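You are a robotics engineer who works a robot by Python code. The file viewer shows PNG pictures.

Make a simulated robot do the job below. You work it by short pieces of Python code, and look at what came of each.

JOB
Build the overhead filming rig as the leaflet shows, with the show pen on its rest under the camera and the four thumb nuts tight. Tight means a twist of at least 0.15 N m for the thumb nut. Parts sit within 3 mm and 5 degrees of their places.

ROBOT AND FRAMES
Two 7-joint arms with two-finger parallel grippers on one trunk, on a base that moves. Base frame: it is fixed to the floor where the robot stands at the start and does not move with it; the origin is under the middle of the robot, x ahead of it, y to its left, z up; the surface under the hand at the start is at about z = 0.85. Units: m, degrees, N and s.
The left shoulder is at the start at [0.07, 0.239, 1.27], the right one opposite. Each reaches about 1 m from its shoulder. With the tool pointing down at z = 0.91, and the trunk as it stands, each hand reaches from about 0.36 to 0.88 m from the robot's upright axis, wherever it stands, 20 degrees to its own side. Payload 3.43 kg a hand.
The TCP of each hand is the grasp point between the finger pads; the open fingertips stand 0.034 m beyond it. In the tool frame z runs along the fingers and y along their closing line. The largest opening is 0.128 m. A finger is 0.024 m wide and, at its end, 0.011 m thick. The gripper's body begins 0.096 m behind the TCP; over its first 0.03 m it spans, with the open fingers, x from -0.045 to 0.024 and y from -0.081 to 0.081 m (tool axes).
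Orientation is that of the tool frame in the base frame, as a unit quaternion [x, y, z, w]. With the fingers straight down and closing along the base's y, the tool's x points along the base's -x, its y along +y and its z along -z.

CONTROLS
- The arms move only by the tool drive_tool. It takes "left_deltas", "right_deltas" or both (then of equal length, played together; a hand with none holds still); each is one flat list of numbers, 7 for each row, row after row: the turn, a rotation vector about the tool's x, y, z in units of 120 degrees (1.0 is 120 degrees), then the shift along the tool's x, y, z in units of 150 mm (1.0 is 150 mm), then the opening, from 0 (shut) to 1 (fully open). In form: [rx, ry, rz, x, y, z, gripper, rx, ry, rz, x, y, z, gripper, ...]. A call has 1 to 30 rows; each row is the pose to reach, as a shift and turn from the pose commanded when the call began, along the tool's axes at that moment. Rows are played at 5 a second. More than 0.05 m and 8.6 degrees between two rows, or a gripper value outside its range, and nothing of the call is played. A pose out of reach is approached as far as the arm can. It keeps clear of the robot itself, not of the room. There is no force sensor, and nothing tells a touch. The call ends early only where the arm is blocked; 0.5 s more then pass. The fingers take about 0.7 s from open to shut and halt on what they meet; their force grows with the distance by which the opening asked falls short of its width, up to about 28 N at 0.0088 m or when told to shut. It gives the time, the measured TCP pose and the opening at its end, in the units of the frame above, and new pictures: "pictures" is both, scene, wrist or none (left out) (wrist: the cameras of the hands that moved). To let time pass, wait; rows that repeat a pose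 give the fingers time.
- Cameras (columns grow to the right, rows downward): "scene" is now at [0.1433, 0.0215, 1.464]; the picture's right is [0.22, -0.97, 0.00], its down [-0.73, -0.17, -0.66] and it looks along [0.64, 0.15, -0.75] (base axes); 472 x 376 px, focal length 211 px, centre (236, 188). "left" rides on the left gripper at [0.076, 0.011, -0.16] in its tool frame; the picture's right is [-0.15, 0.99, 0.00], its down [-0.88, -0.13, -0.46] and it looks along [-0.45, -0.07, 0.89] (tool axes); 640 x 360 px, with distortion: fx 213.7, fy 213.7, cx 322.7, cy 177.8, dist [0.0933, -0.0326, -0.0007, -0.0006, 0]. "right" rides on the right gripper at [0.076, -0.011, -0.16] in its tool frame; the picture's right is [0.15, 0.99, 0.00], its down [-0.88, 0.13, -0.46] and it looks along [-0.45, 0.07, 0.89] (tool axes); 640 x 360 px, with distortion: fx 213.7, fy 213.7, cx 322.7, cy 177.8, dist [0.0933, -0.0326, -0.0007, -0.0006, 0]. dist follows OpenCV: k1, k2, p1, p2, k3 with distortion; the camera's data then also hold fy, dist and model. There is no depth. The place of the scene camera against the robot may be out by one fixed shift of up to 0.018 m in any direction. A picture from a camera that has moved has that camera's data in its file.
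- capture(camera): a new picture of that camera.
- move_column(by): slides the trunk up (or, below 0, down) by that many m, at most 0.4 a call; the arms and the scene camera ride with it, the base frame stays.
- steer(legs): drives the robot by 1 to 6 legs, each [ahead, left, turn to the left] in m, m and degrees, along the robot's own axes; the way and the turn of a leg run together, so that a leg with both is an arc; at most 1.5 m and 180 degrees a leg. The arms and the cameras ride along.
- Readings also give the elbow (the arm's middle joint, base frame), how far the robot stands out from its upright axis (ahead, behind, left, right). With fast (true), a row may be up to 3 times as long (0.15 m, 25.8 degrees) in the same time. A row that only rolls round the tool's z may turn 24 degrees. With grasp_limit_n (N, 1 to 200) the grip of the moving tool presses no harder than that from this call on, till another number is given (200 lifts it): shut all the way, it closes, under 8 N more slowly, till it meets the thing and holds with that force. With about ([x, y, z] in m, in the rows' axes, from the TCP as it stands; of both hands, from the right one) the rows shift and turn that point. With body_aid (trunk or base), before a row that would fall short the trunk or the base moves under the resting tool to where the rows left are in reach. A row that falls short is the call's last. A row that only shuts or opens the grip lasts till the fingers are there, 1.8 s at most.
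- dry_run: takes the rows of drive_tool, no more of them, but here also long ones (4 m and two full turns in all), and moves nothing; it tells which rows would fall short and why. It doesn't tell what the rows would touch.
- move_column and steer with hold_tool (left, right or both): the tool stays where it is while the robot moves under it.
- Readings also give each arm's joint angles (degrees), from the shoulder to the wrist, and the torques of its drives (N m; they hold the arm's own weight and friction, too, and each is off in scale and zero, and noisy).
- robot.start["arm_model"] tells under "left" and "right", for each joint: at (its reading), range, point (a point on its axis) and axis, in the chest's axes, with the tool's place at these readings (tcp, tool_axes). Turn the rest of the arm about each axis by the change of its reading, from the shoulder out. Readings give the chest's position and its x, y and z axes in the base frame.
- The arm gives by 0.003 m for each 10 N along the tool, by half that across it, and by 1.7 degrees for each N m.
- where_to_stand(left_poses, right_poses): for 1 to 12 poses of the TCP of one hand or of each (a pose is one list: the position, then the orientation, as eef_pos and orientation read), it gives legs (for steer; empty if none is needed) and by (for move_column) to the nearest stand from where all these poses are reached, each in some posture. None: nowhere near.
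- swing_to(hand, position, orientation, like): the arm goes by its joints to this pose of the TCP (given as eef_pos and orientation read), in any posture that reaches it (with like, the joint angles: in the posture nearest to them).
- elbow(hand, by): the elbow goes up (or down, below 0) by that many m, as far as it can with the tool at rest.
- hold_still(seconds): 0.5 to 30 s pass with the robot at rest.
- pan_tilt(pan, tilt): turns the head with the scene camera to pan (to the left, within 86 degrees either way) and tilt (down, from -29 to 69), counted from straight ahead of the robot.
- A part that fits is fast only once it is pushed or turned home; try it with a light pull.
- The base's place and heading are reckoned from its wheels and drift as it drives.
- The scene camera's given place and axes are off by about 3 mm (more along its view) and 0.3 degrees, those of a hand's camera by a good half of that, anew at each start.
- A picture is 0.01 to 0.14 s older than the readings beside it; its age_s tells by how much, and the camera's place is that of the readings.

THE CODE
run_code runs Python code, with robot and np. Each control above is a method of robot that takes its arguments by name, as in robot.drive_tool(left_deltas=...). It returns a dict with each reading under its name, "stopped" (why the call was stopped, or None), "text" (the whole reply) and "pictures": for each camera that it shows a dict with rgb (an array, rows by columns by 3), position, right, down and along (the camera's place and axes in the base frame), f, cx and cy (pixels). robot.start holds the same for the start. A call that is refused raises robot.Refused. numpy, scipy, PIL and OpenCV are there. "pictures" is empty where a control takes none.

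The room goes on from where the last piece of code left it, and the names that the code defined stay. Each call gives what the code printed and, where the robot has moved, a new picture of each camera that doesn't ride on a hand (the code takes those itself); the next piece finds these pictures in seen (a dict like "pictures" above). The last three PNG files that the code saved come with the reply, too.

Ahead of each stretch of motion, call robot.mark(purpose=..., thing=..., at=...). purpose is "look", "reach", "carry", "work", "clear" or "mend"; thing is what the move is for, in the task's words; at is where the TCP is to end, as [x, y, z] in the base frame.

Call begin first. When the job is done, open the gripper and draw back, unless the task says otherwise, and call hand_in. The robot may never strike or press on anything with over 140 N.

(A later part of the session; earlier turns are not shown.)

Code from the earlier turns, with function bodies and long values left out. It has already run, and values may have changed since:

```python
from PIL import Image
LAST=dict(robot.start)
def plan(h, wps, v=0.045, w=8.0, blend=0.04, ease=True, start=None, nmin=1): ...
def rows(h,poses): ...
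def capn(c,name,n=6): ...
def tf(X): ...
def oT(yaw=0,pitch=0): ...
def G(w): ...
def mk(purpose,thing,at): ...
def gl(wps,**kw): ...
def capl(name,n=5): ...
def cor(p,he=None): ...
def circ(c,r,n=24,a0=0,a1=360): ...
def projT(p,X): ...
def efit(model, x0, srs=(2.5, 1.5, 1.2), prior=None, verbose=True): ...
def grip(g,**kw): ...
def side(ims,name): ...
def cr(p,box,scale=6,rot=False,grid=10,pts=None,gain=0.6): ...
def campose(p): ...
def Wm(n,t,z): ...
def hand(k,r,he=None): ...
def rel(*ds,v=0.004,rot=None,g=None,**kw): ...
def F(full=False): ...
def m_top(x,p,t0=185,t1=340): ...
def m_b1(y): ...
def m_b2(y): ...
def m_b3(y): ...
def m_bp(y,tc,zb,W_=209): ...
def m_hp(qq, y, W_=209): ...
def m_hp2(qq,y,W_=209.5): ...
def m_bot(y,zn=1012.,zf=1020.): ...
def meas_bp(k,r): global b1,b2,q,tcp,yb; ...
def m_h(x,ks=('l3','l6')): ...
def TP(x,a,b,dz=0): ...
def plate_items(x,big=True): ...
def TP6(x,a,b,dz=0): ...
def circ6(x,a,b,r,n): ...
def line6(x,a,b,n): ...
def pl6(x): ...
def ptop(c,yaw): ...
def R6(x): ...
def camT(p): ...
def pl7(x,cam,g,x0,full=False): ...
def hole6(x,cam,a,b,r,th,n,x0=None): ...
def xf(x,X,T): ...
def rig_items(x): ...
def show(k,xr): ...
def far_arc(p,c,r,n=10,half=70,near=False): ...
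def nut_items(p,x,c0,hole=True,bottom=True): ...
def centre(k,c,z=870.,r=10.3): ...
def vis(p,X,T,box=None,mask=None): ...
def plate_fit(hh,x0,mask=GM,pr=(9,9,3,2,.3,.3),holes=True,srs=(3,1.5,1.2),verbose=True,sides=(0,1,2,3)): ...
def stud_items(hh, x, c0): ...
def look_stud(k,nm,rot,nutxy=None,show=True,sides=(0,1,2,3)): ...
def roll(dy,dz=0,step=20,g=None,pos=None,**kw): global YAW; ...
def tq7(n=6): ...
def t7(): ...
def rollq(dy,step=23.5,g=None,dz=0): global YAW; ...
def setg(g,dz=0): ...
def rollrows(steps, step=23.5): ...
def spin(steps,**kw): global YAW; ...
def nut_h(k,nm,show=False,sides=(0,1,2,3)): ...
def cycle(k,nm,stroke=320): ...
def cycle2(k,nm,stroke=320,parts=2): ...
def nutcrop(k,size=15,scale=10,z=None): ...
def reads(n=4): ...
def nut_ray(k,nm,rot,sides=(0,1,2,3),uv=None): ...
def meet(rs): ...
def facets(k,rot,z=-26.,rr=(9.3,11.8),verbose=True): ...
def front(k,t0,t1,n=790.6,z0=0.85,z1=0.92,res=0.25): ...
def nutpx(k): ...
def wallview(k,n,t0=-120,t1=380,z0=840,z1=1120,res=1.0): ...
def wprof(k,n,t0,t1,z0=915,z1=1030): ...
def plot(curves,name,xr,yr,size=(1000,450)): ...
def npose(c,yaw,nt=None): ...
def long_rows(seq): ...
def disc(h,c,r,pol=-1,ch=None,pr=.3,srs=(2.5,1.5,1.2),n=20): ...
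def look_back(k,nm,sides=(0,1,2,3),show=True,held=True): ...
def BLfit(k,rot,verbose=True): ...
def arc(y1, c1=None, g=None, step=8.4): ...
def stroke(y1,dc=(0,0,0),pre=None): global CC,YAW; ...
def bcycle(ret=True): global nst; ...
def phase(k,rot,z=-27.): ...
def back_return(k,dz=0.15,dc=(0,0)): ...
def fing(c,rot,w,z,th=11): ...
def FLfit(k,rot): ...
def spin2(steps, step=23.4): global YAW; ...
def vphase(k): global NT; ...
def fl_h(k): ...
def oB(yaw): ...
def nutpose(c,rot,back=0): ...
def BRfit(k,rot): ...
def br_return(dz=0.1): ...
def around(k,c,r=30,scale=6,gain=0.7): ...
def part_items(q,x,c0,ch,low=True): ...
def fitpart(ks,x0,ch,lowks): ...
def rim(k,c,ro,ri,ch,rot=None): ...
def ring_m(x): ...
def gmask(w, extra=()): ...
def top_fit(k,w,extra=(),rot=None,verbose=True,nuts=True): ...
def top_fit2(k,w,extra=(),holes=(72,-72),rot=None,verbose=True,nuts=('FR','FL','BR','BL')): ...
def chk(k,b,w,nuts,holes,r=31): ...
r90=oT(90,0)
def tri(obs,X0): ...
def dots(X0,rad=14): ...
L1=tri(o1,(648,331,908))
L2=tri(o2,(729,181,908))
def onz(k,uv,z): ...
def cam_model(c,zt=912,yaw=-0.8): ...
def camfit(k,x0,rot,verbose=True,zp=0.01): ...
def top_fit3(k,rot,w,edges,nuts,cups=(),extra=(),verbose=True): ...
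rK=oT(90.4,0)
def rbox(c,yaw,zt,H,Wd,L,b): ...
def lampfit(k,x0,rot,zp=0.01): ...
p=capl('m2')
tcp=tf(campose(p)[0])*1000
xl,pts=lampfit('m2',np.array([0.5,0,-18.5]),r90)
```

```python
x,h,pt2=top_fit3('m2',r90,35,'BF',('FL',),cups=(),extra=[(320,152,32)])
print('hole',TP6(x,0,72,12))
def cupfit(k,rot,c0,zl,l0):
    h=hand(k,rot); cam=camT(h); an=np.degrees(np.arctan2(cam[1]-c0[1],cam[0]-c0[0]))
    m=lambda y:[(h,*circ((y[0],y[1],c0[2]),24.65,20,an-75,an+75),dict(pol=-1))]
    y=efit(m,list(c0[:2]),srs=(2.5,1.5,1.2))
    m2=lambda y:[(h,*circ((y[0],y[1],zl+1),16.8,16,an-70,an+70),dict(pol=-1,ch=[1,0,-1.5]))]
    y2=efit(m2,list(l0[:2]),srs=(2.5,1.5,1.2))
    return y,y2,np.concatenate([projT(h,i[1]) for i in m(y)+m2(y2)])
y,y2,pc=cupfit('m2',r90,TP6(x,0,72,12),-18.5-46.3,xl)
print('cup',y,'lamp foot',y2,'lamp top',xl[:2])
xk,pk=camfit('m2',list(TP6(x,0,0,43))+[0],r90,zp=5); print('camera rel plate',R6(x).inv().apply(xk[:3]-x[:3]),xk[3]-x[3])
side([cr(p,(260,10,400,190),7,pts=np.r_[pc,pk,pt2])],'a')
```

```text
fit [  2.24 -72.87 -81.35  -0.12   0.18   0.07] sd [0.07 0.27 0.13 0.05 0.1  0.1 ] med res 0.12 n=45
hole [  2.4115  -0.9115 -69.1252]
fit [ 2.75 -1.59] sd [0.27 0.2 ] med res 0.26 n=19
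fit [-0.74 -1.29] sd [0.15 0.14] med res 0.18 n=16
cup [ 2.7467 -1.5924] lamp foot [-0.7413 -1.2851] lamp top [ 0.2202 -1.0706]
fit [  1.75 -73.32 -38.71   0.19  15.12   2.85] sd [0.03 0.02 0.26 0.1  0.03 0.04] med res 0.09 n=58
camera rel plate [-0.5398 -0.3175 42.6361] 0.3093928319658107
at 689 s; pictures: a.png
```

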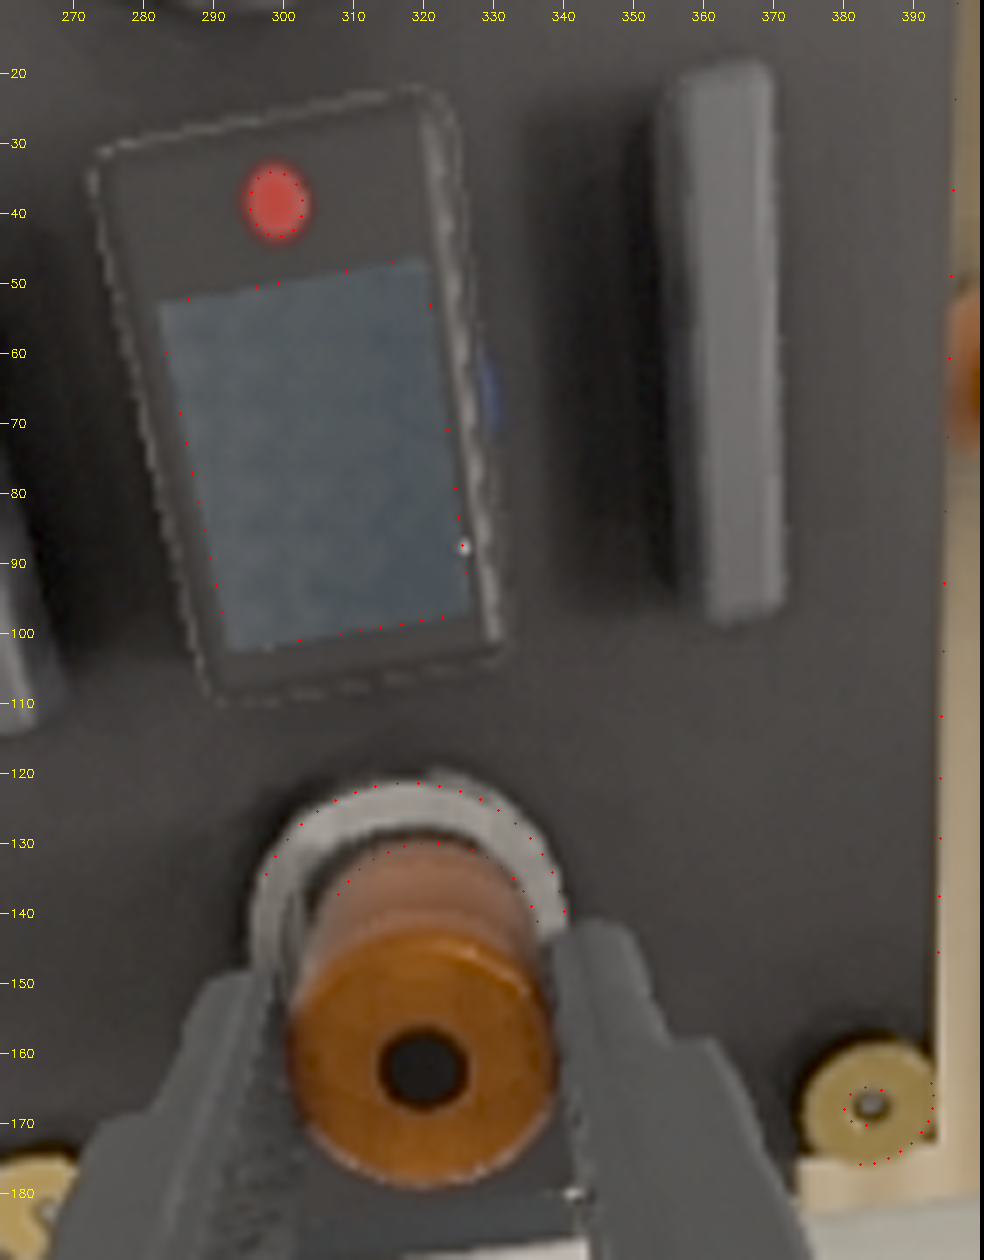

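```python
TQ0=np.array(LAST['left_joint torques'])
rel((2.7,-0.1,-1.5),(2.7,-0.1,-13),v=0.004); f=F()
if f[2]>-5:
    rel((0,0,-15),v=0.004); F()
p=capl('m3')
x,h,pt2=top_fit3('m3',r90,35,'BF',('FL',),cups=(),extra=[(320,152,32)])
print('hole',TP6(x,0,72,12))
xl,pts=lampfit('m3',np.array([0.5,-1,-18.5]),r90)
side([cr(p,(260,60,400,200),6,pts=np.r_[pts,pt2])],'a')
```

```text
T pos [ 874.9  240.  1094.6] cmd [ 874.   240.4 1093. ] rot err [ 0.   0.  -0.2] w 0.0348 J [75.9, 72.5, -87.4, 86.6, -93.6, 78.7, -46.7] tq [17.87, 5.82, 12.31, -1.06, -0.31, 0.02, -0.05] elbow [0.6113 0.445  1.3994] chest z 1.4368 t 691.0
force [0.2 0.2 0.9]
T pos [ 874.6  240.2 1081.4] cmd [ 874.   240.4 1078. ] rot err [-0.07 -0.09 -0.11] w 0.0348 J [74.6, 72.0, -87.7, 86.0, -94.0, 77.1, -46.7] tq [16.61, 5.82, 11.59, -1.07, -0.35, -0.09, 0.05] elbow [0.6076 0.4427 1.3948] chest z 1.4369 t 692.3
force [ 0.6  0.2 -1.6]
fit [ -1.97 -70.61 -54.72  -0.18   0.01   0.  ] sd [0.05 0.14 0.07 0.04 0.05 0.07] med res 0.09 n=48
hole [ -1.739    1.3891 -42.7156]
fit [  0.23  -1.08 -18.5    6.03  16.82] sd [0.03 0.04 0.01 0.03 0.05] med res 0.08 n=39
at 692 s; pictures: scene, a.png
```

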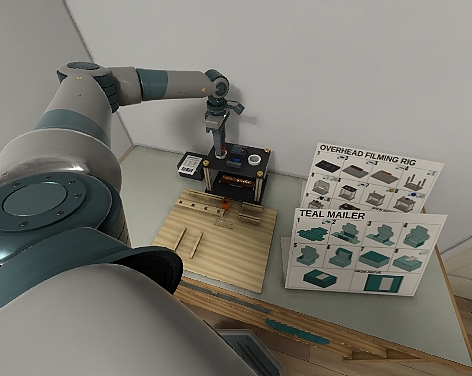

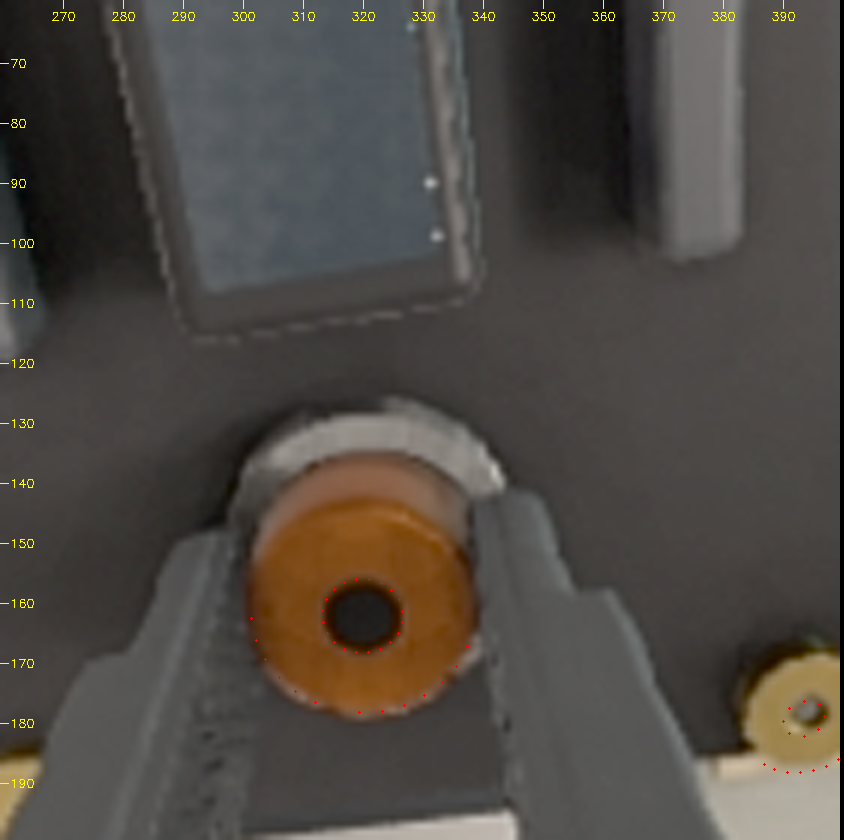

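```python
mk('work','lamp',Wm(873,240.5,1080))
rel((-1.2,0.3,-7),v=0.003); F()
p=capl('m4')
x,h,pt2=top_fit3('m4',r90,35,'BF',('FL',),cups=(),extra=[(320,152,32)])
xk,pk=camfit('m4',list(TP6(x,-0.5,-0.3,42.6))+[0],r90,zp=5); print('camera rel plate',R6(x).inv().apply(xk[:3]-x[:3]),xk[3]-x[3])
print('hole',TP6(x,0,72,12))
xl,pts=lampfit('m4',np.array([0.5,-1,-18.5]),r90)
side([cr(p,(260,10,420,200),6,pts=np.r_[pts,pt2,pk])],'a')
```

```text
T pos [ 874.2  240.1 1081.3] cmd [ 872.8  240.7 1071. ] rot err [ 0.01 -0.16 -0.11] w 0.0348 J [74.4, 71.9, -87.6, 85.8, -94.1, 76.9, -46.8] tq [9.37, 3.62, 6.82, -0.12, 0.25, -0.08, 0.0] elbow [0.6096 0.4433 1.3967] chest z 1.4379 t 693.5
force [ -1.3  -1.6 -15.2]
fit [ -1.85 -70.94 -54.55  -0.21  -0.02   0.2 ] sd [0.06 0.16 0.08 0.04 0.06 0.08] med res 0.10 n=48
fit [ -2.12 -72.37 -12.16   0.08  15.18   2.88] sd [0.03 0.03 0.24 0.1  0.03 0.04] med res 0.10 n=58
camera rel plate [-0.4088 -1.4417 42.3889] 0.29773354861954426
hole [ -1.5453   1.0591 -42.5783]
fit [  0.28  -1.07 -18.5    6.04  16.84] sd [0.04 0.05 0.01 0.04 0.07] med res 0.10 n=39
at 694 s; pictures: scene, a.png
```

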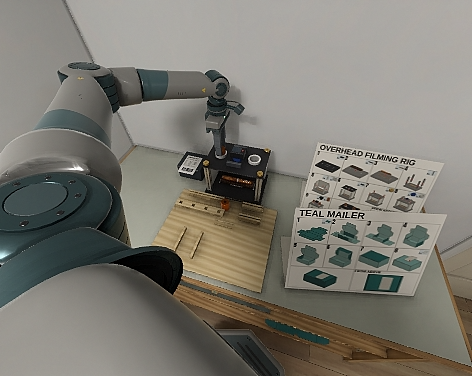

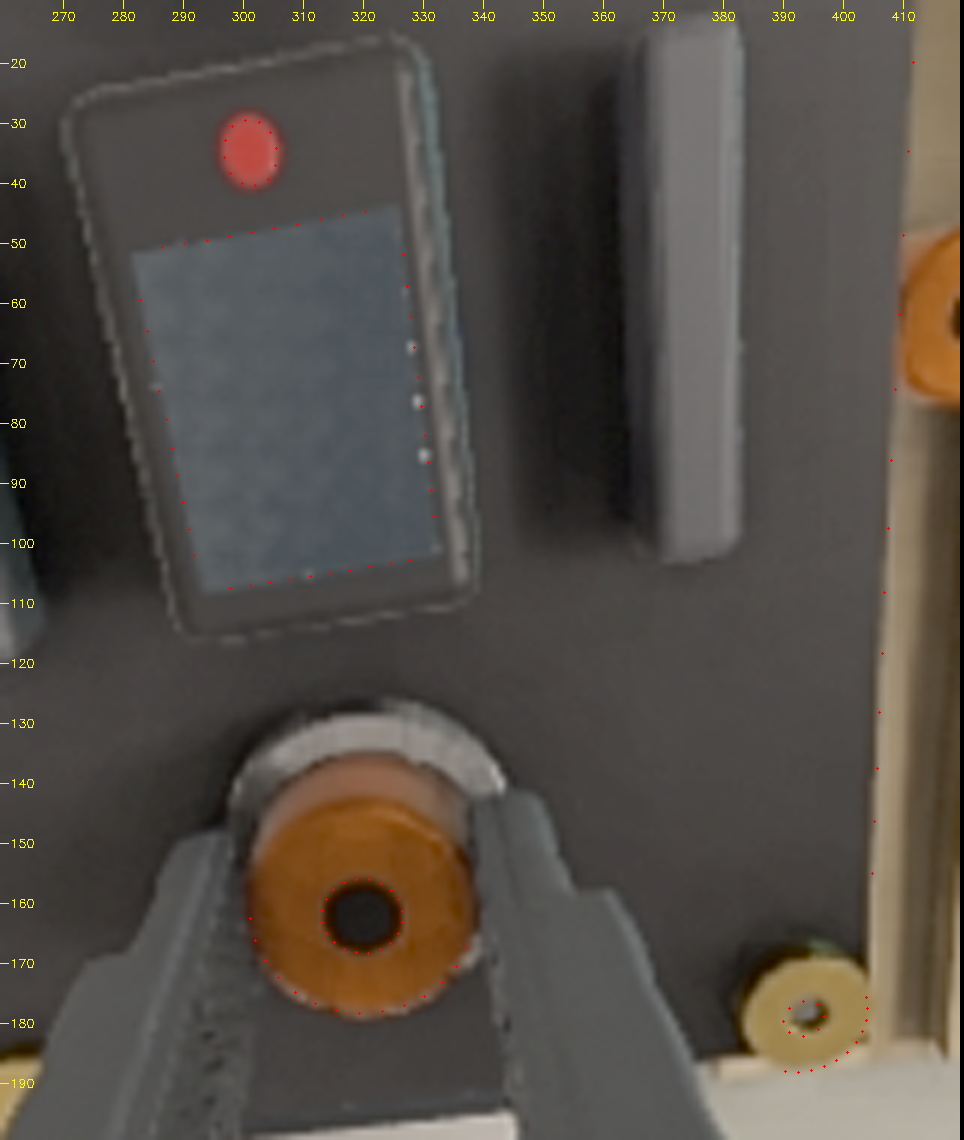

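```python
rel((-0.5,0.4,8.3),v=0.005); F()
p=capl('m5')
x,h,pt2=top_fit3('m5',r90,35,'BF',('FL',),cups=(),extra=[(320,152,32)])
xk,pk=camfit('m5',list(TP6(x,-0.5,-0.3,42.6))+[0],r90,zp=0.01)
xl,pts=lampfit('m5',np.array([0.5,-1,-18.5]),r90)
print('hole',TP6(x,0,72,12),'by camera',xk[0]+0.5+0.25,xk[1]+72.3,'lamp',xl[:2])
```

```text
T pos [ 873.   240.6 1080.3] cmd [ 872.3  241.1 1079.3] rot err [ 0.   0.  -0.2] w 0.0348 J [74.3, 72.3, -87.4, 86.4, -94.1, 77.0, -46.6] tq [16.8, 6.21, 11.55, -0.79, -0.25, 0.34, 0.04] elbow [0.6082 0.4472 1.3955] chest z 1.4382 t 694.9
force [-1.1  0.8 -0.1]
fit [ -0.68 -71.77 -54.72  -0.22   0.07   0.14] sd [0.07 0.2  0.11 0.06 0.09 0.09] med res 0.13 n=46
fit [ -1.02 -73.62 -12.12   0.2   15.18   2.9 ] sd [0.02 0.02 0.01 0.09 0.03 0.04] med res 0.09 n=58
fit [  0.27  -1.08 -18.5    6.04  16.9 ] sd [0.04 0.04 0.01 0.03 0.06] med res 0.08 n=39
hole [ -0.3726   0.2183 -42.6382] by camera -0.26735311103166026 -1.3196613413418419 lamp [ 0.2694 -1.0832]
at 695 s; pictures: scene
```

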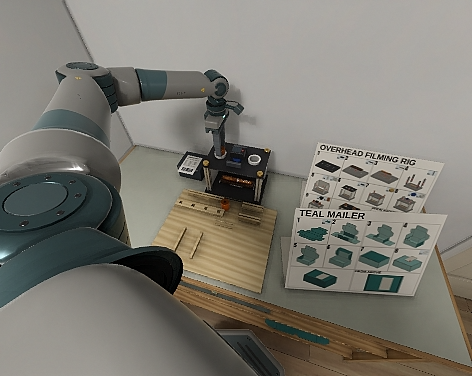

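```python
mk('clear','lamp',Wm(872,241,1122))
grip(G(0.048))
r0=oT(0,0)
mk('reach','lamp',Wm(729.5,181.3,923))
gl([(Wm(872.3,241,1124),r90,G(0.050)),(Wm(728,200,1122),oT(25,0),G(0.052)),(Wm(720,184,1040),r0,G(0.052)),(Wm(727.5,182,951),r0,G(0.052))],v=0.035,blend=0.025)
p=capl('m6'); tcp=tf(campose(p)[0])*1000; print(tcp)
xl,pts=lampfit('m6',L2-tcp,r0)
side([cr(p,(120,20,520,260),4,pts=pts)],'a')
```

```text
T pos [ 873.4  240.7 1080. ] cmd [ 872.3  241.1 1079.3] rot err [ 0.   0.  -0.2] w 0.0487 J [74.3, 72.3, -87.4, 86.3, -94.0, 77.1, -46.7] tq [17.56, 6.04, 12.14, -1.06, -0.16, 0.24, -0.05] elbow [0.6062 0.4442 1.3957] chest z 1.4382 t 695.4
T pos [729.4 179.1 953.7] cmd [727.5 182.  951. ] rot err [ 0.01 -0.11 -0.2 ] w 0.0521 J [64.8, 71.4, -99.3, 107.6, -109.8, 61.4, -109.1] tq [14.84, 8.91, 10.18, 0.56, -0.34, 0.17, 0.04] elbow [0.6018 0.4468 1.3594] chest z 1.4378 t 699.5
[730.3839 179.5871 952.95  ]
fit [ -0.97   1.45 -48.04   6.02  16.87] sd [0.03 0.03 0.   0.02 0.04] med res 0.05 n=39
at 700 s; pictures: scene, a.png
```

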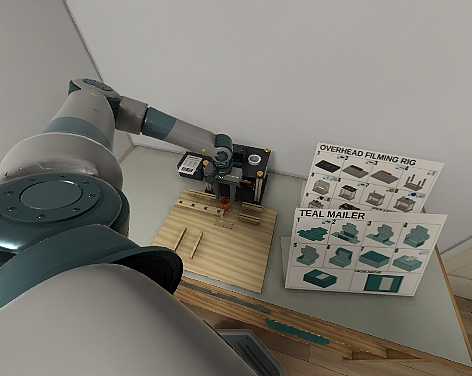

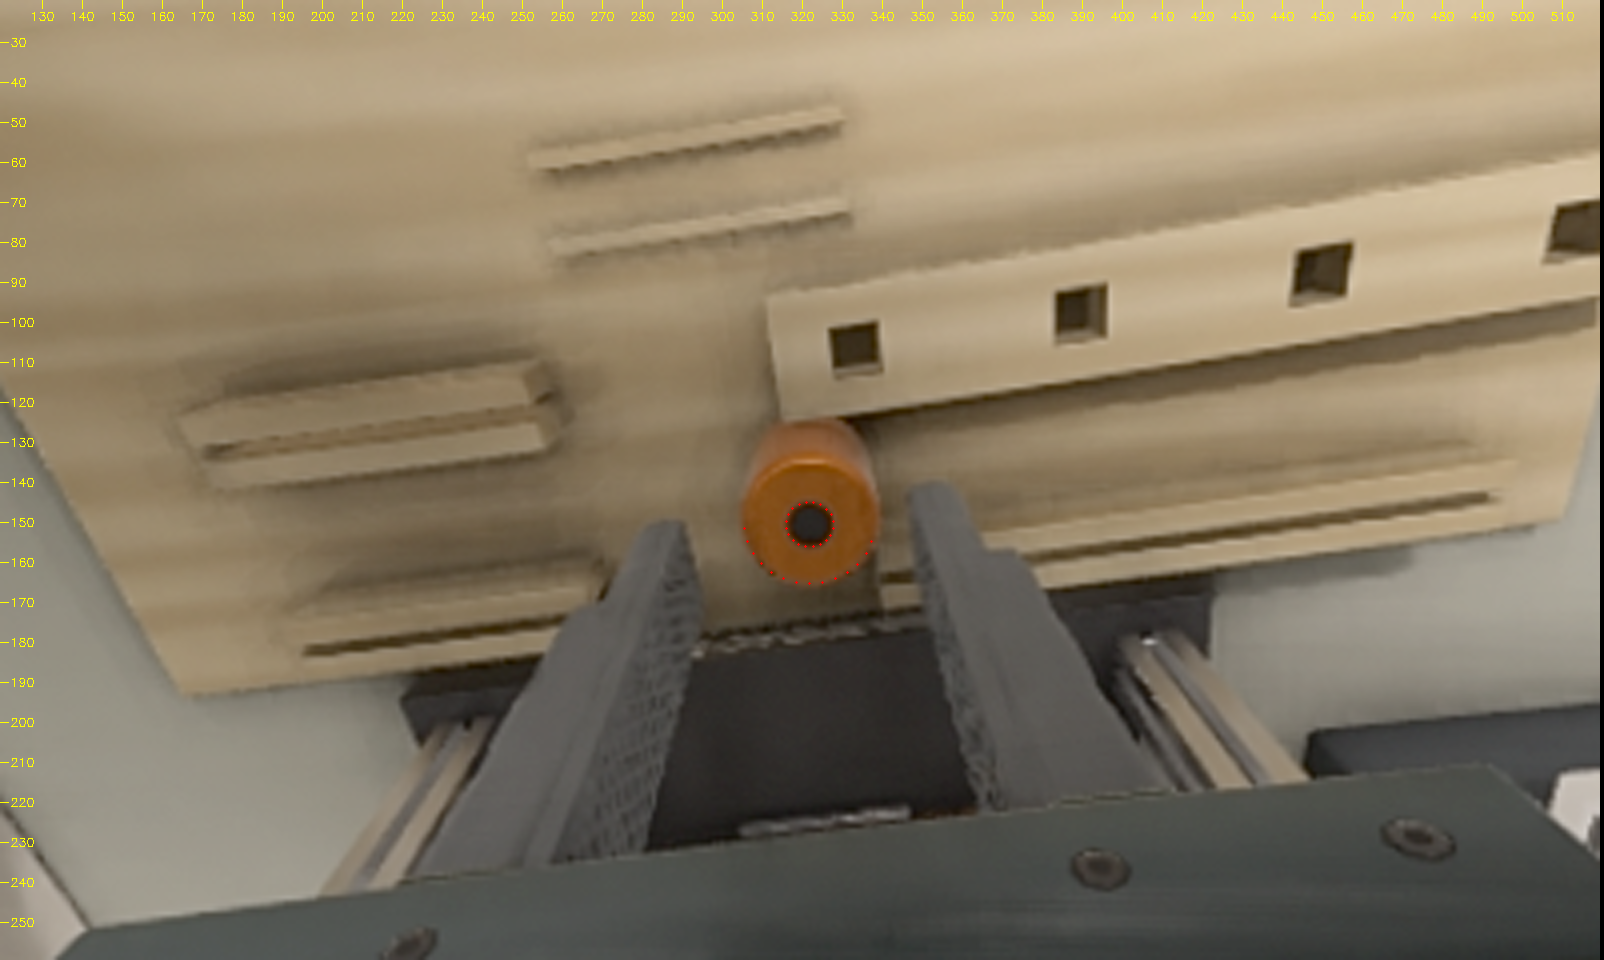

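```python
gl([(Wm(726.8,183.8,940),r0,G(0.049)),(Wm(726.8,183.8,921.8),r0,G(0.045))],v=0.008,blend=0.005)
grip(0.0)
assert 0.030<LAST['left_grip_width']<0.038
mk('carry','lamp',Wm(872,96,1080))
gl([(Wm(726,183.8,975),r0,0.0),(Wm(720,150,1080),r0,0.0),(Wm(740,112,1130),r0,0.0),(Wm(864,97,1124),r0,0.0),(Wm(871.3,96.9,1105.5),r0,0.0)],v=0.035,blend=0.025)
p=capl('m7'); tcp=tf(campose(p)[0])*1000; print(tcp)
xl,pts=lampfit('m7',np.array([0,-0.3,-18.5]),r0)
x,h,pt2=top_fit3('m7',r0,35,'FR',('FR','FL'),cups=(),extra=[(320,152,32)])
print('hole',TP6(x,0,-72,12))
y,y2,pc=cupfit('m7',r0,TP6(x,0,-72,12),-18.5-46.3,xl)
print('cup',y,'lamp foot',y2,'lamp top',xl[:2])
side([cr(p,(230,20,550,250),5,pts=np.r_[pts,pt2,pc])],'a')
```

```text
T pos [728.3 182.2 922.3] cmd [726.8 183.8 921.8] rot err [-0.2  -0.36 -0.09] w 0.0459 J [61.9, 69.8, -99.9, 104.9, -111.7, 57.9, -108.9] tq [14.68, 10.15, 10.48, 0.91, -0.35, 0.29, 0.05] elbow [0.6055 0.4387 1.3475] chest z 1.4378 t 701.3
T pos [728.4 182.  922.3] cmd [726.8 183.8 921.8] rot err [-0.1  -0.24 -0.09] w 0.0342 J [61.9, 69.8, -99.9, 104.8, -111.5, 58.0, -108.9] tq [15.93, 8.85, 10.23, 0.57, -0.19, 0.18, -0.04] elbow [0.6039 0.4388 1.3479] chest z 1.4378 t 702.2
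T pos [ 871.    95.4 1107.2] cmd [ 871.3   96.9 1105.5] rot err [-0.1  -0.24 -0.09] w 0.0342 J [81.7, 59.7, -91.0, 88.4, -94.2, 81.4, -122.0] tq [22.57, 2.91, 12.2, -1.09, -0.34, 0.16, -0.05] elbow [0.6604 0.3629 1.394 ] chest z 1.4316 t 705.3
[ 872.6604   95.6675 1107.3425]
fit [  0.54  -0.46 -18.5    6.08  16.84] sd [0.06 0.05 0.01 0.04 0.08] med res 0.11 n=39
fit [  1.08  71.69 -81.31  -0.05   0.15   0.3 ] sd [0.05 0.09 0.19 0.03 0.11 0.11] med res 0.15 n=77
hole [  1.0835  -0.3435 -69.5043]
fit [-0.32  0.34] sd [0.18 0.3 ] med res 0.24 n=20
fit [-1.89 -0.88] sd [0.25 0.28] med res 0.26 n=13
cup [-0.3239  0.3377] lamp foot [-1.8948 -0.8842] lamp top [ 0.5427 -0.456 ]
at 705 s; pictures: scene, a.png
```

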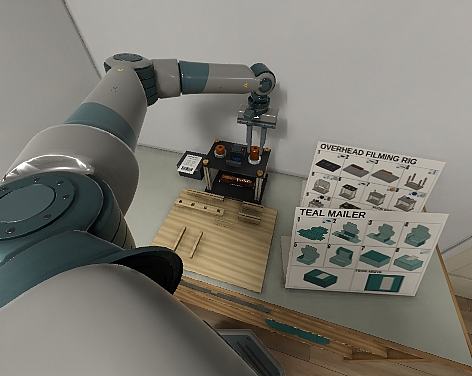

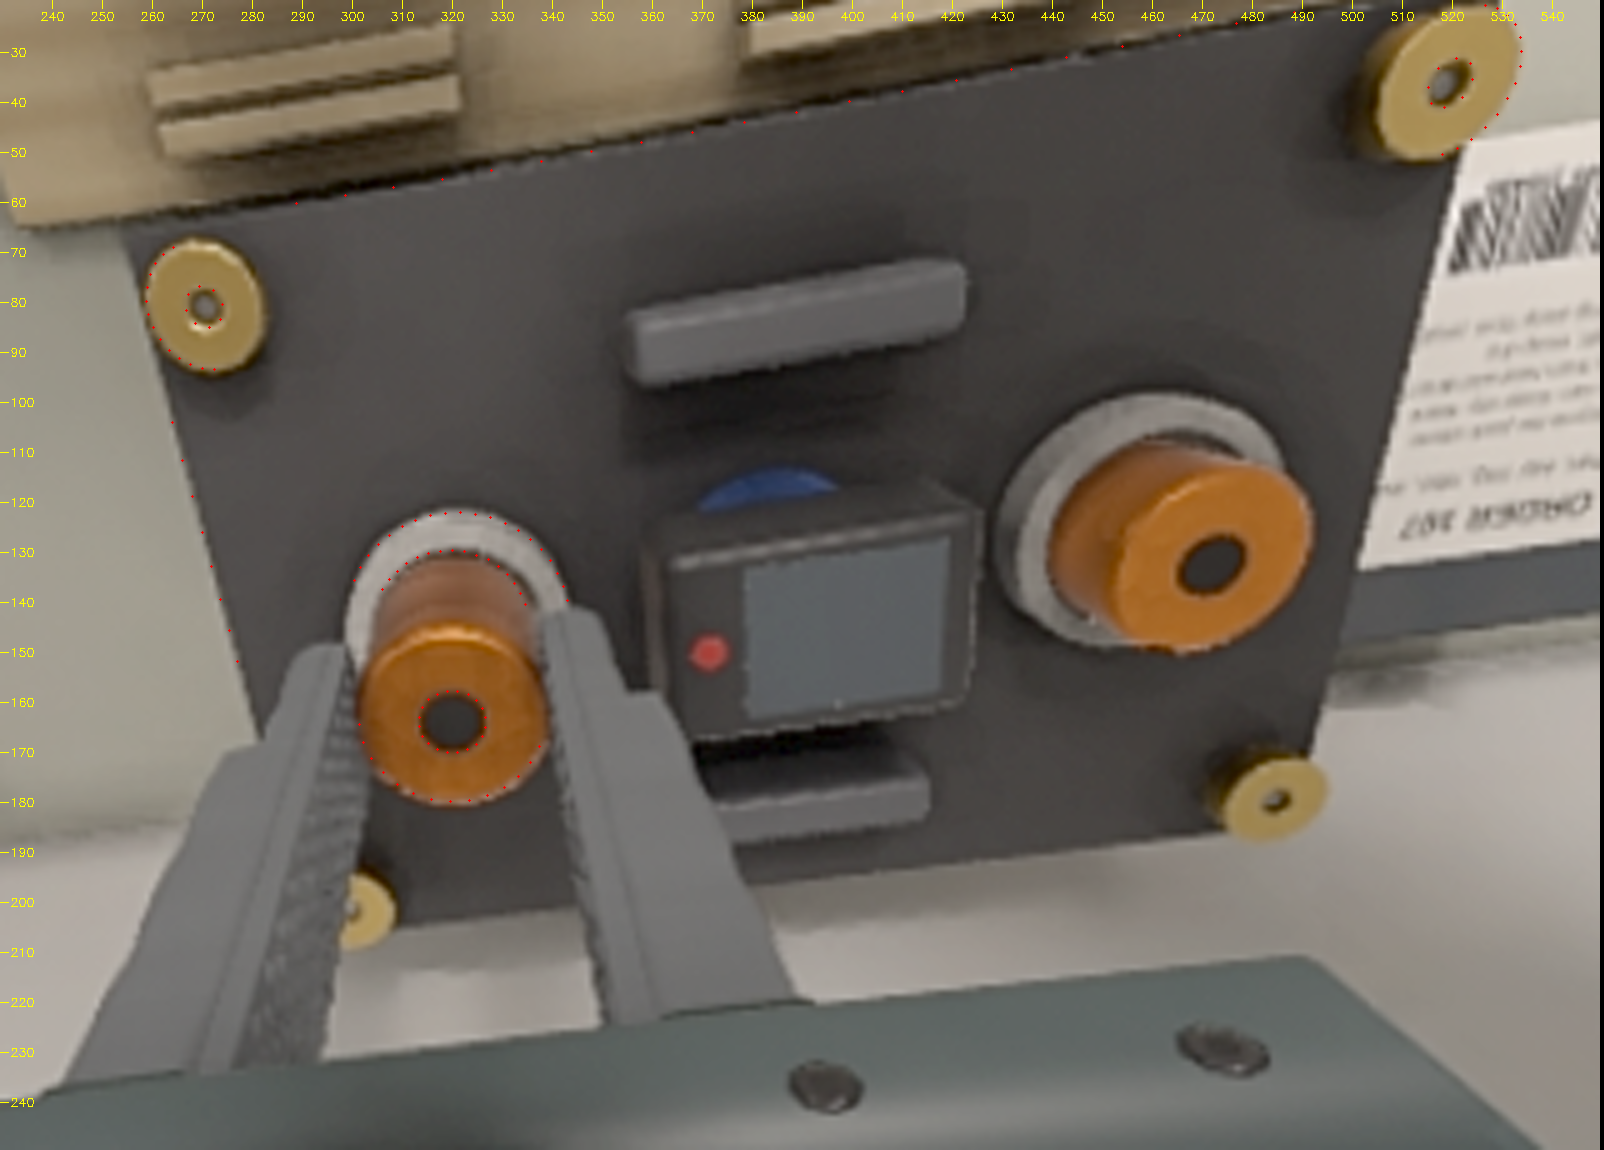

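```python
TQ0=np.array(LAST['left_joint torques'])
rel((0.3,0.4,-2),(0.3,0.4,-13),v=0.004); f=F()
if f[2]>-5:
    mk('work','lamp',Wm(872,97,1080))
    rel((0,0,-20.5),v=0.004); F()
p=capl('m8')
x,h,pt2=top_fit3('m8',r0,35,'FR',('FR','FL'),cups=(),extra=[(320,152,32)])
print('hole',TP6(x,0,-72,12))
xl,pts=lampfit('m8',np.array([0.5,-0.5,-18.5]),r0)
side([cr(p,(230,20,550,250),5,pts=np.r_[pts,pt2])],'a')
```

```text
T pos [ 871.1   96.5 1094.4] cmd [ 871.6   97.3 1092.5] rot err [-0.1  -0.24 -0.09] w 0.0342 J [80.5, 59.5, -91.1, 87.8, -94.7, 80.2, -122.3] tq [22.7, 3.43, 12.22, -0.86, -0.37, 0.13, -0.04] elbow [0.6599 0.3637 1.3902] chest z 1.4316 t 706.9
force [0.  0.2 0.3]
T pos [ 872.    97.  1078.5] cmd [ 871.6   97.3 1072. ] rot err [-0.09 -0.35 -0.09] w 0.0342 J [79.0, 58.8, -91.3, 86.6, -95.4, 78.6, -122.6] tq [18.13, 1.8, 9.84, -0.54, -0.05, -0.23, -0.07] elbow [0.664  0.358  1.3835] chest z 1.4314 t 708.6
force [-0.2 -1.8 -8. ]
fit [ -0.39  71.82 -52.12  -0.03   0.16   0.2 ] sd [0.05 0.11 0.27 0.03 0.12 0.21] med res 0.16 n=73
hole [ -0.3842  -0.2162 -40.3201]
fit [  0.53  -0.45 -18.5    6.07  16.83] sd [0.04 0.04 0.01 0.03 0.06] med res 0.08 n=39
at 709 s; pictures: scene, a.png
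```

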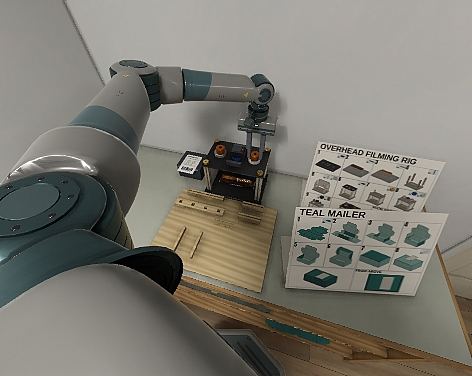

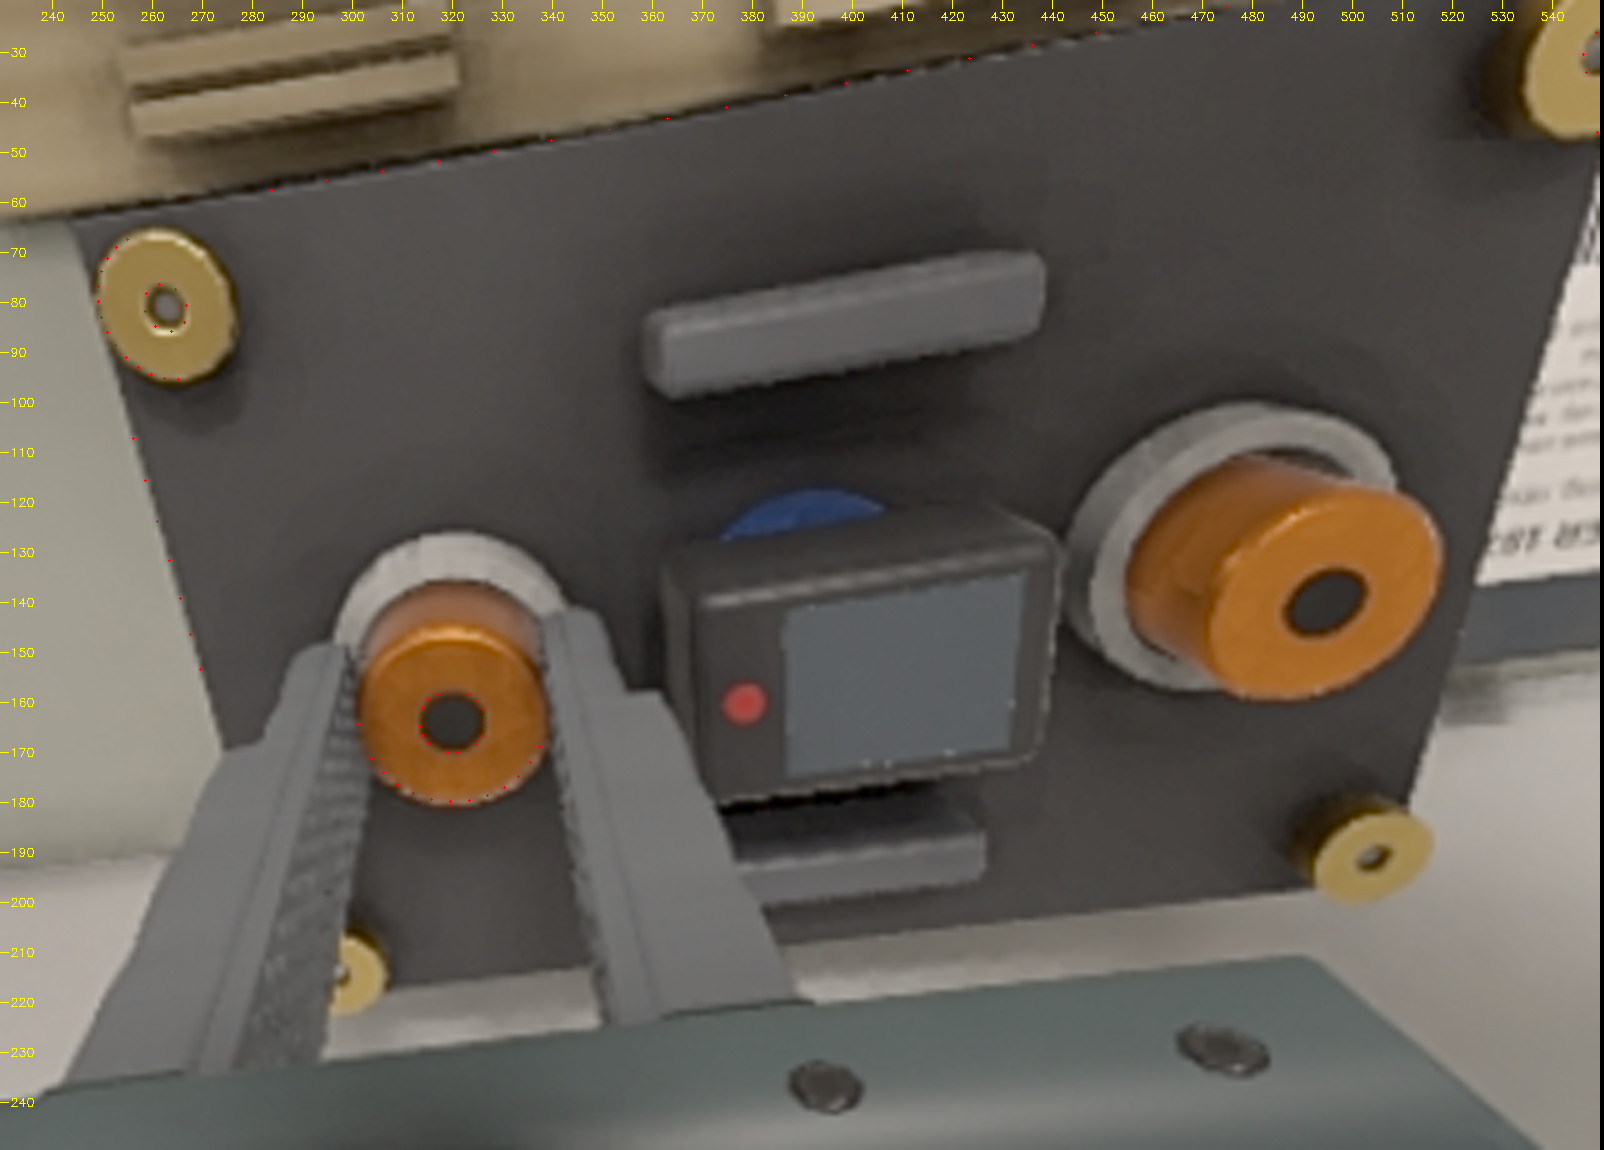

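```python
rE=oT(-8,36); print(tf(rE.apply([0,0,1])))
if tf(rE.apply([0,0,1]))[0]<0: rE=oT(-8,-36)
print(tf(rE.apply([0,0,1])))
wp=[(Wm(871.3,97.3,1128),r0,G(0.044)),(Wm(820,140,1165),oT(-2,0),G(0.09)),(Wm(715,235,1160),rE,1.0)]
seq=plan('left',wp,0.035,8.0,0.025,True)
print(robot.dry_run(left_deltas=rows('left',seq))['text'])
```

```text
[ 0.5821 -0.0818 -0.809 ]
[ 0.5821 -0.0818 -0.809 ]
every row is in reach
at 709 s; pictures: scene
```

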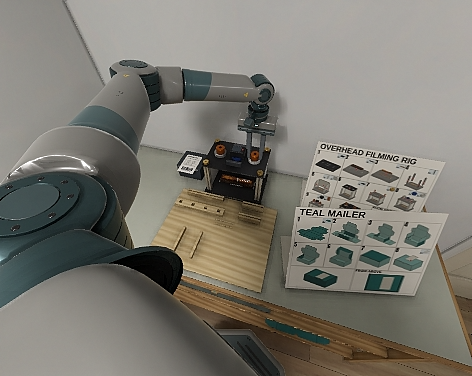

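```python
mk('work','lamp',Wm(872,97,1078))
rel((0,0,-3.5),v=0.003); F()
mk('clear','lamp',Wm(715,235,1160))
rel((-0.5,0,7.8),v=0.005)
grip(G(0.041))
gl([(Wm(871.1,97.3,1136),r0,G(0.043)),(Wm(820,140,1168),oT(-2,0),G(0.09)),(Wm(715,235,1160),rE,1.0)],v=0.03,blend=0.02)
p=capl('f1',8)
s=capn('scene','f2',8)
Image.fromarray(cr(p,(190,0,450,220),6,rot=True,grid=0,gain=0.6)).save('a.png')
Image.fromarray(cr(s,(165,125,295,225),10,grid=0,gain=0.7)).save('b.png')
```

```text
T pos [ 872.    96.9 1078.5] cmd [ 871.6   97.3 1068.5] rot err [-0.08 -0.47 -0.2 ] w 0.0342 J [78.9, 58.7, -91.3, 86.4, -95.5, 78.6, -122.8] tq [13.88, 0.26, 7.37, -0.52, 0.11, -0.64, 0.02] elbow [0.6639 0.3568 1.3861] chest z 1.4312 t 709.5
force [  0.3  -3.6 -16.5]
T pos [ 871.9   96.9 1078.5] cmd [ 871.1   97.3 1076.3] rot err [ 0.03 -0.46 -0.09] w 0.0342 J [79.0, 58.9, -91.2, 87.0, -95.6, 78.7, -122.3] tq [20.76, 3.62, 10.97, 0.1, 0.0, 0.23, 0.04] elbow [0.6637 0.3582 1.3822] chest z 1.4315 t 710.4
T pos [ 872.6   96.7 1077.4] cmd [ 871.1   97.3 1076.3] rot err [ 0.03 -0.34 -0.09] w 0.0412 J [78.9, 59.0, -91.3, 87.0, -95.6, 78.6, -122.3] tq [22.75, 4.29, 12.21, -0.71, -0.22, 0.23, -0.06] elbow [0.6625 0.3609 1.3871] chest z 1.4316 t 711.1
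T pos [ 714.6  234.9 1161.1] cmd [ 715.  235. 1160.] rot err [-0.2  -0.5  -0.11] w 0.1281 J [75.2, 98.7, -95.2, 143.1, -141.9, 65.4, -100.3] tq [4.44, 6.14, 9.87, 0.72, -0.98, 0.04, 0.07] elbow [0.4596 0.5636 1.4406] chest z 1.4327 t 714.1
at 714 s; pictures: scene, a.png, b.png
```

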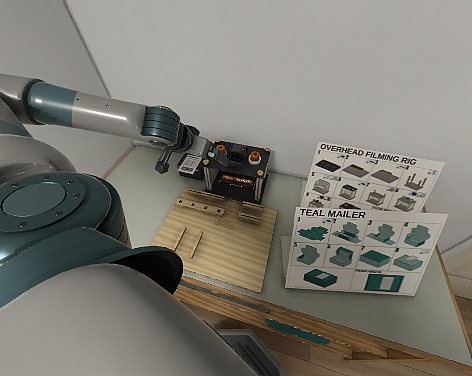

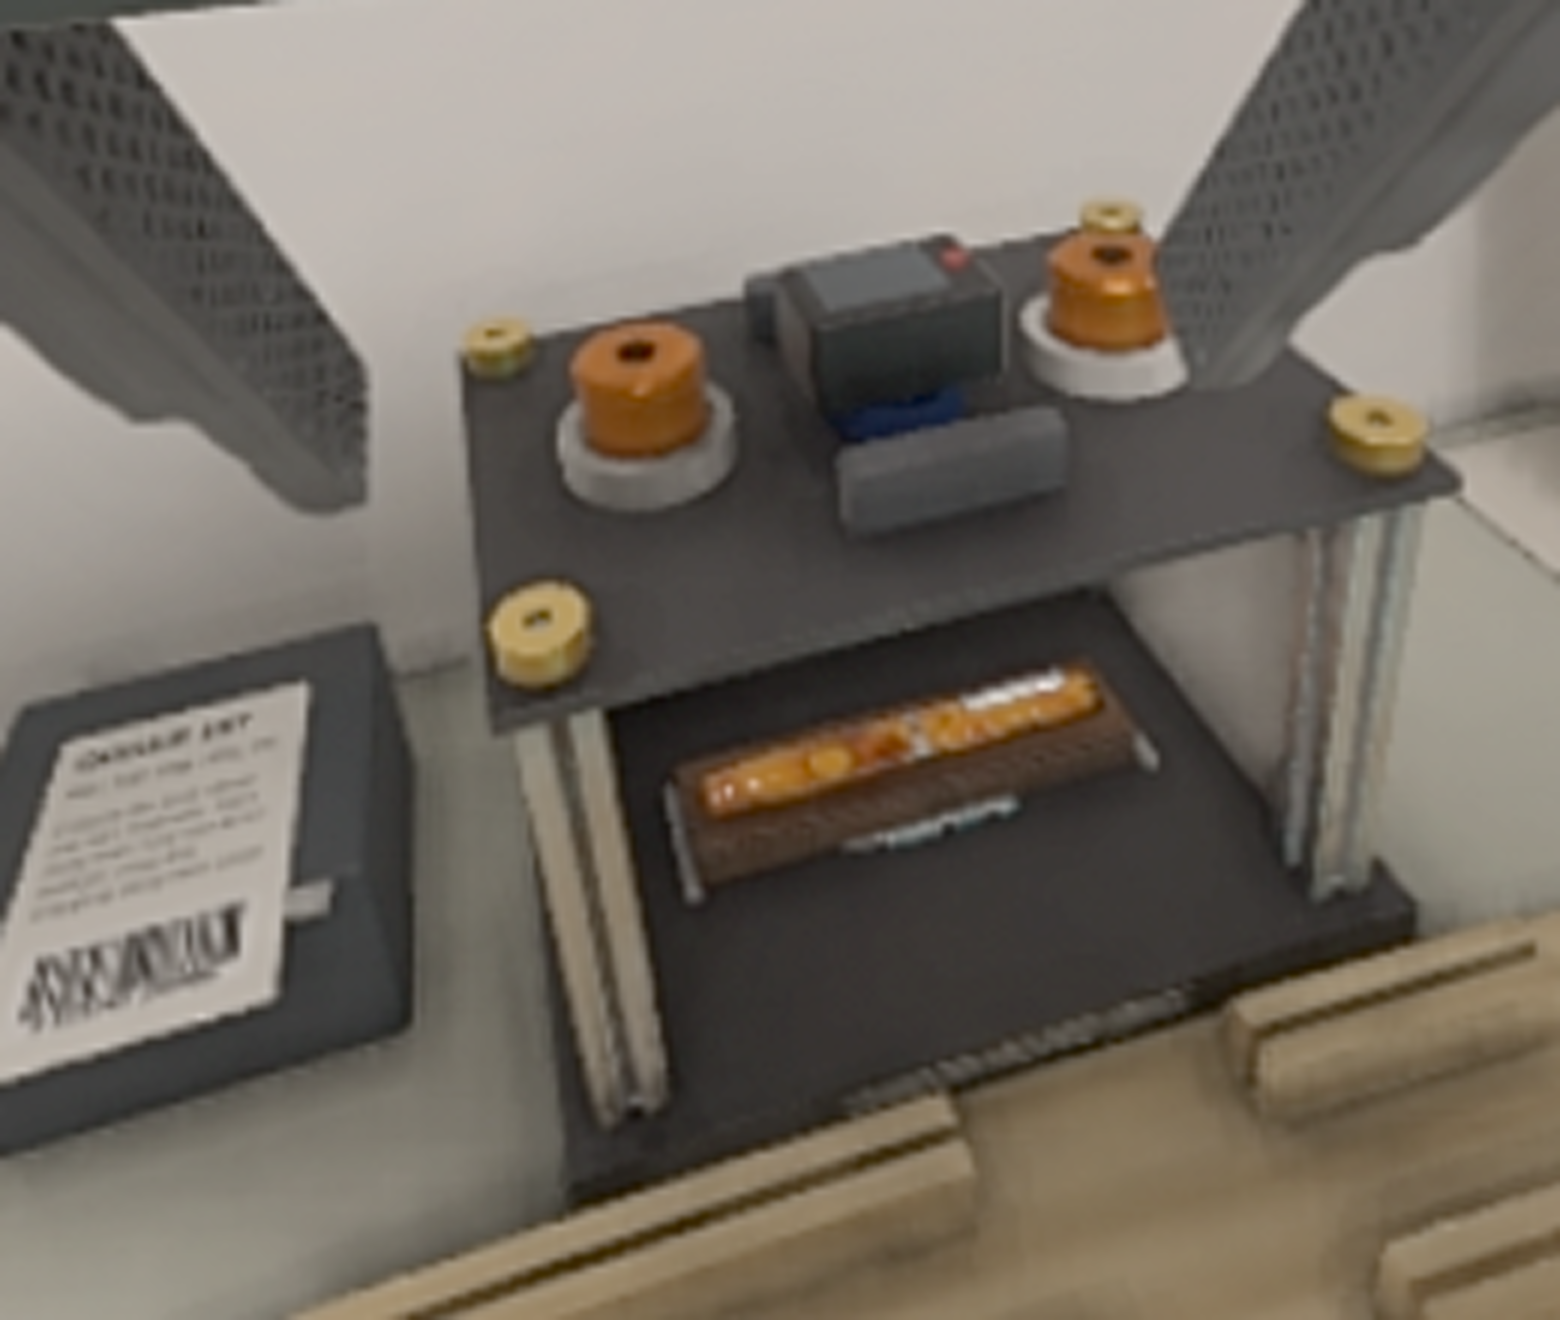

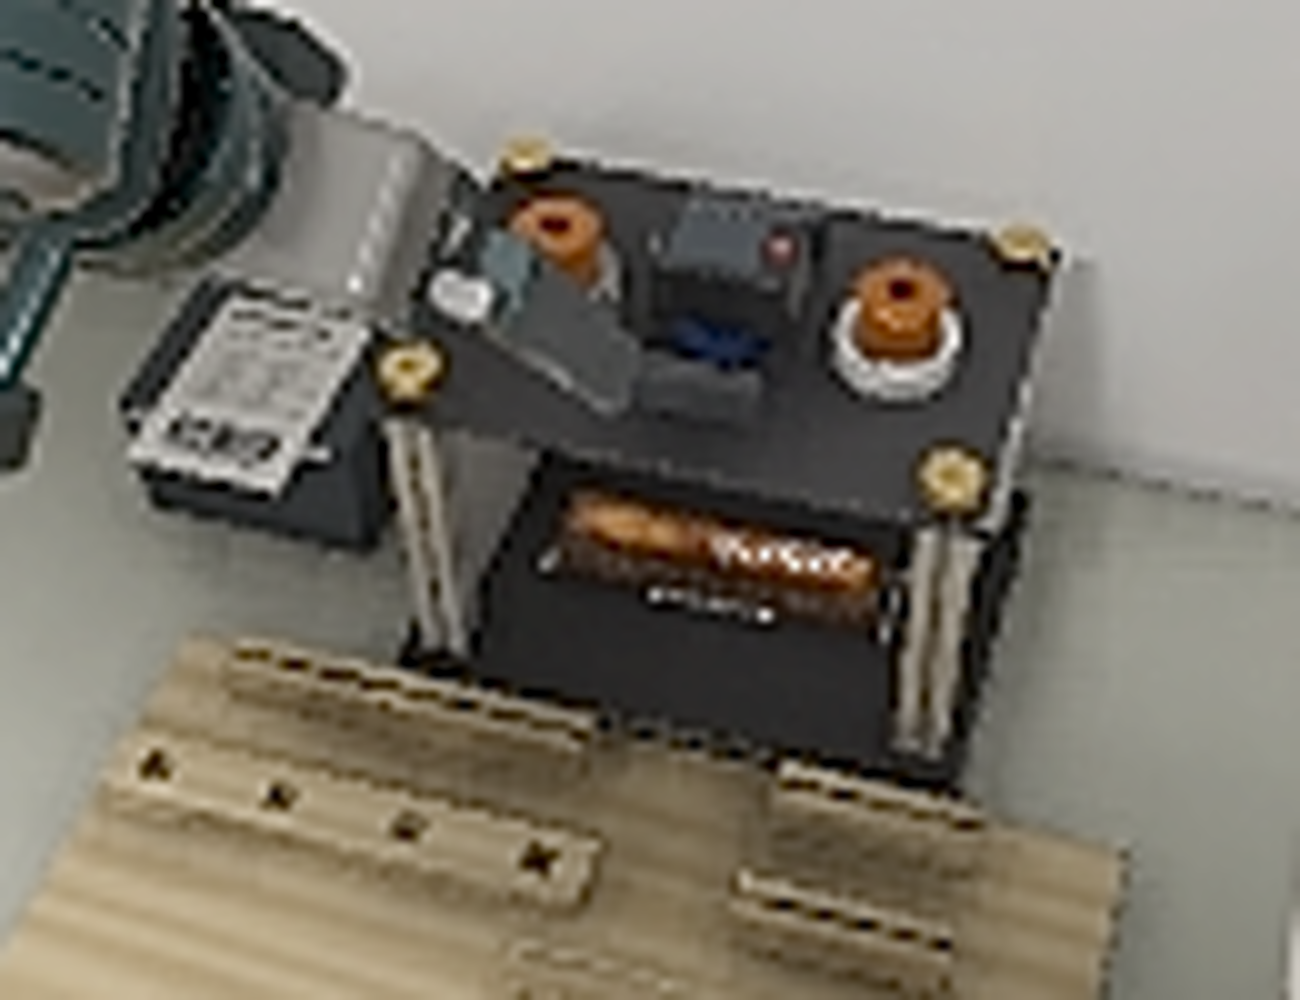

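```python
x,h,pt2=top_fit3('f1',rE,128,'FL',('FR','FL','BL','BR'),cups=(),extra=[])
tcp=tf(campose(cor('f1'))[0])*1000; print('plate',x[:3]+tcp,x[3:])
xk,pk=camfit('f1',list(TP6(x,-0.5,-0.3,42.6))+[x[3]],rE,zp=0.01); print('camera rel plate',R6(x).inv().apply(xk[:3]-x[:3]).round(1),round(xk[3]-x[3],1))
P=[pt2,pk]
for b in (72,-72):
    c=TP6(x,0,b,35.3); m=lambda y:[(h,*circ((y[0],y[1],c[2]),6,16),dict(pol=1,ch=[1,0.3,-1]))]
    y=efit(m,list(c[:2]),srs=(2,1.2),verbose=False); print('lamp',b,(y-c[:2]).round(1)); P.append(projT(h,m(y)[0][1]))
    P.append(projT(h,xf(x,*circ((0,b,0),24.65,14,110,250))[0]))
Image.fromarray(cr('f1',(195,85,385,200),9,rot=True,grid=0,gain=0.55,pts=np.concatenate(P))).save('a.png')
Image.fromarray(cr('f1',(245,55,355,125),14,rot=True,grid=0,gain=0.5)).save('b.png')
print(robot.capture(camera='right').keys())
```

```text
fit [ 157.28  -67.18 -135.74   -0.17    0.1     0.23] sd [0.23 0.08 0.16 0.07 0.06 0.06] med res 0.14 n=128
plate [ 872.7922  167.0519 1023.4154] [-0.1673  0.1026  0.2347]
fit [161.25 -69.35 -93.14  -0.97  15.51   3.57] sd [0.12 0.09 0.01 0.42 0.13 0.13] med res 0.09 n=50
camera rel plate [ 3.8 -2.1 42.6] -0.8
lamp 72 [-0.2  0.6]
lamp -72 [-1.2  0.7]
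dict_keys(['stopped', 'text', 'taken', 'pictures'])
at 714 s; pictures: a.png, b.png
```

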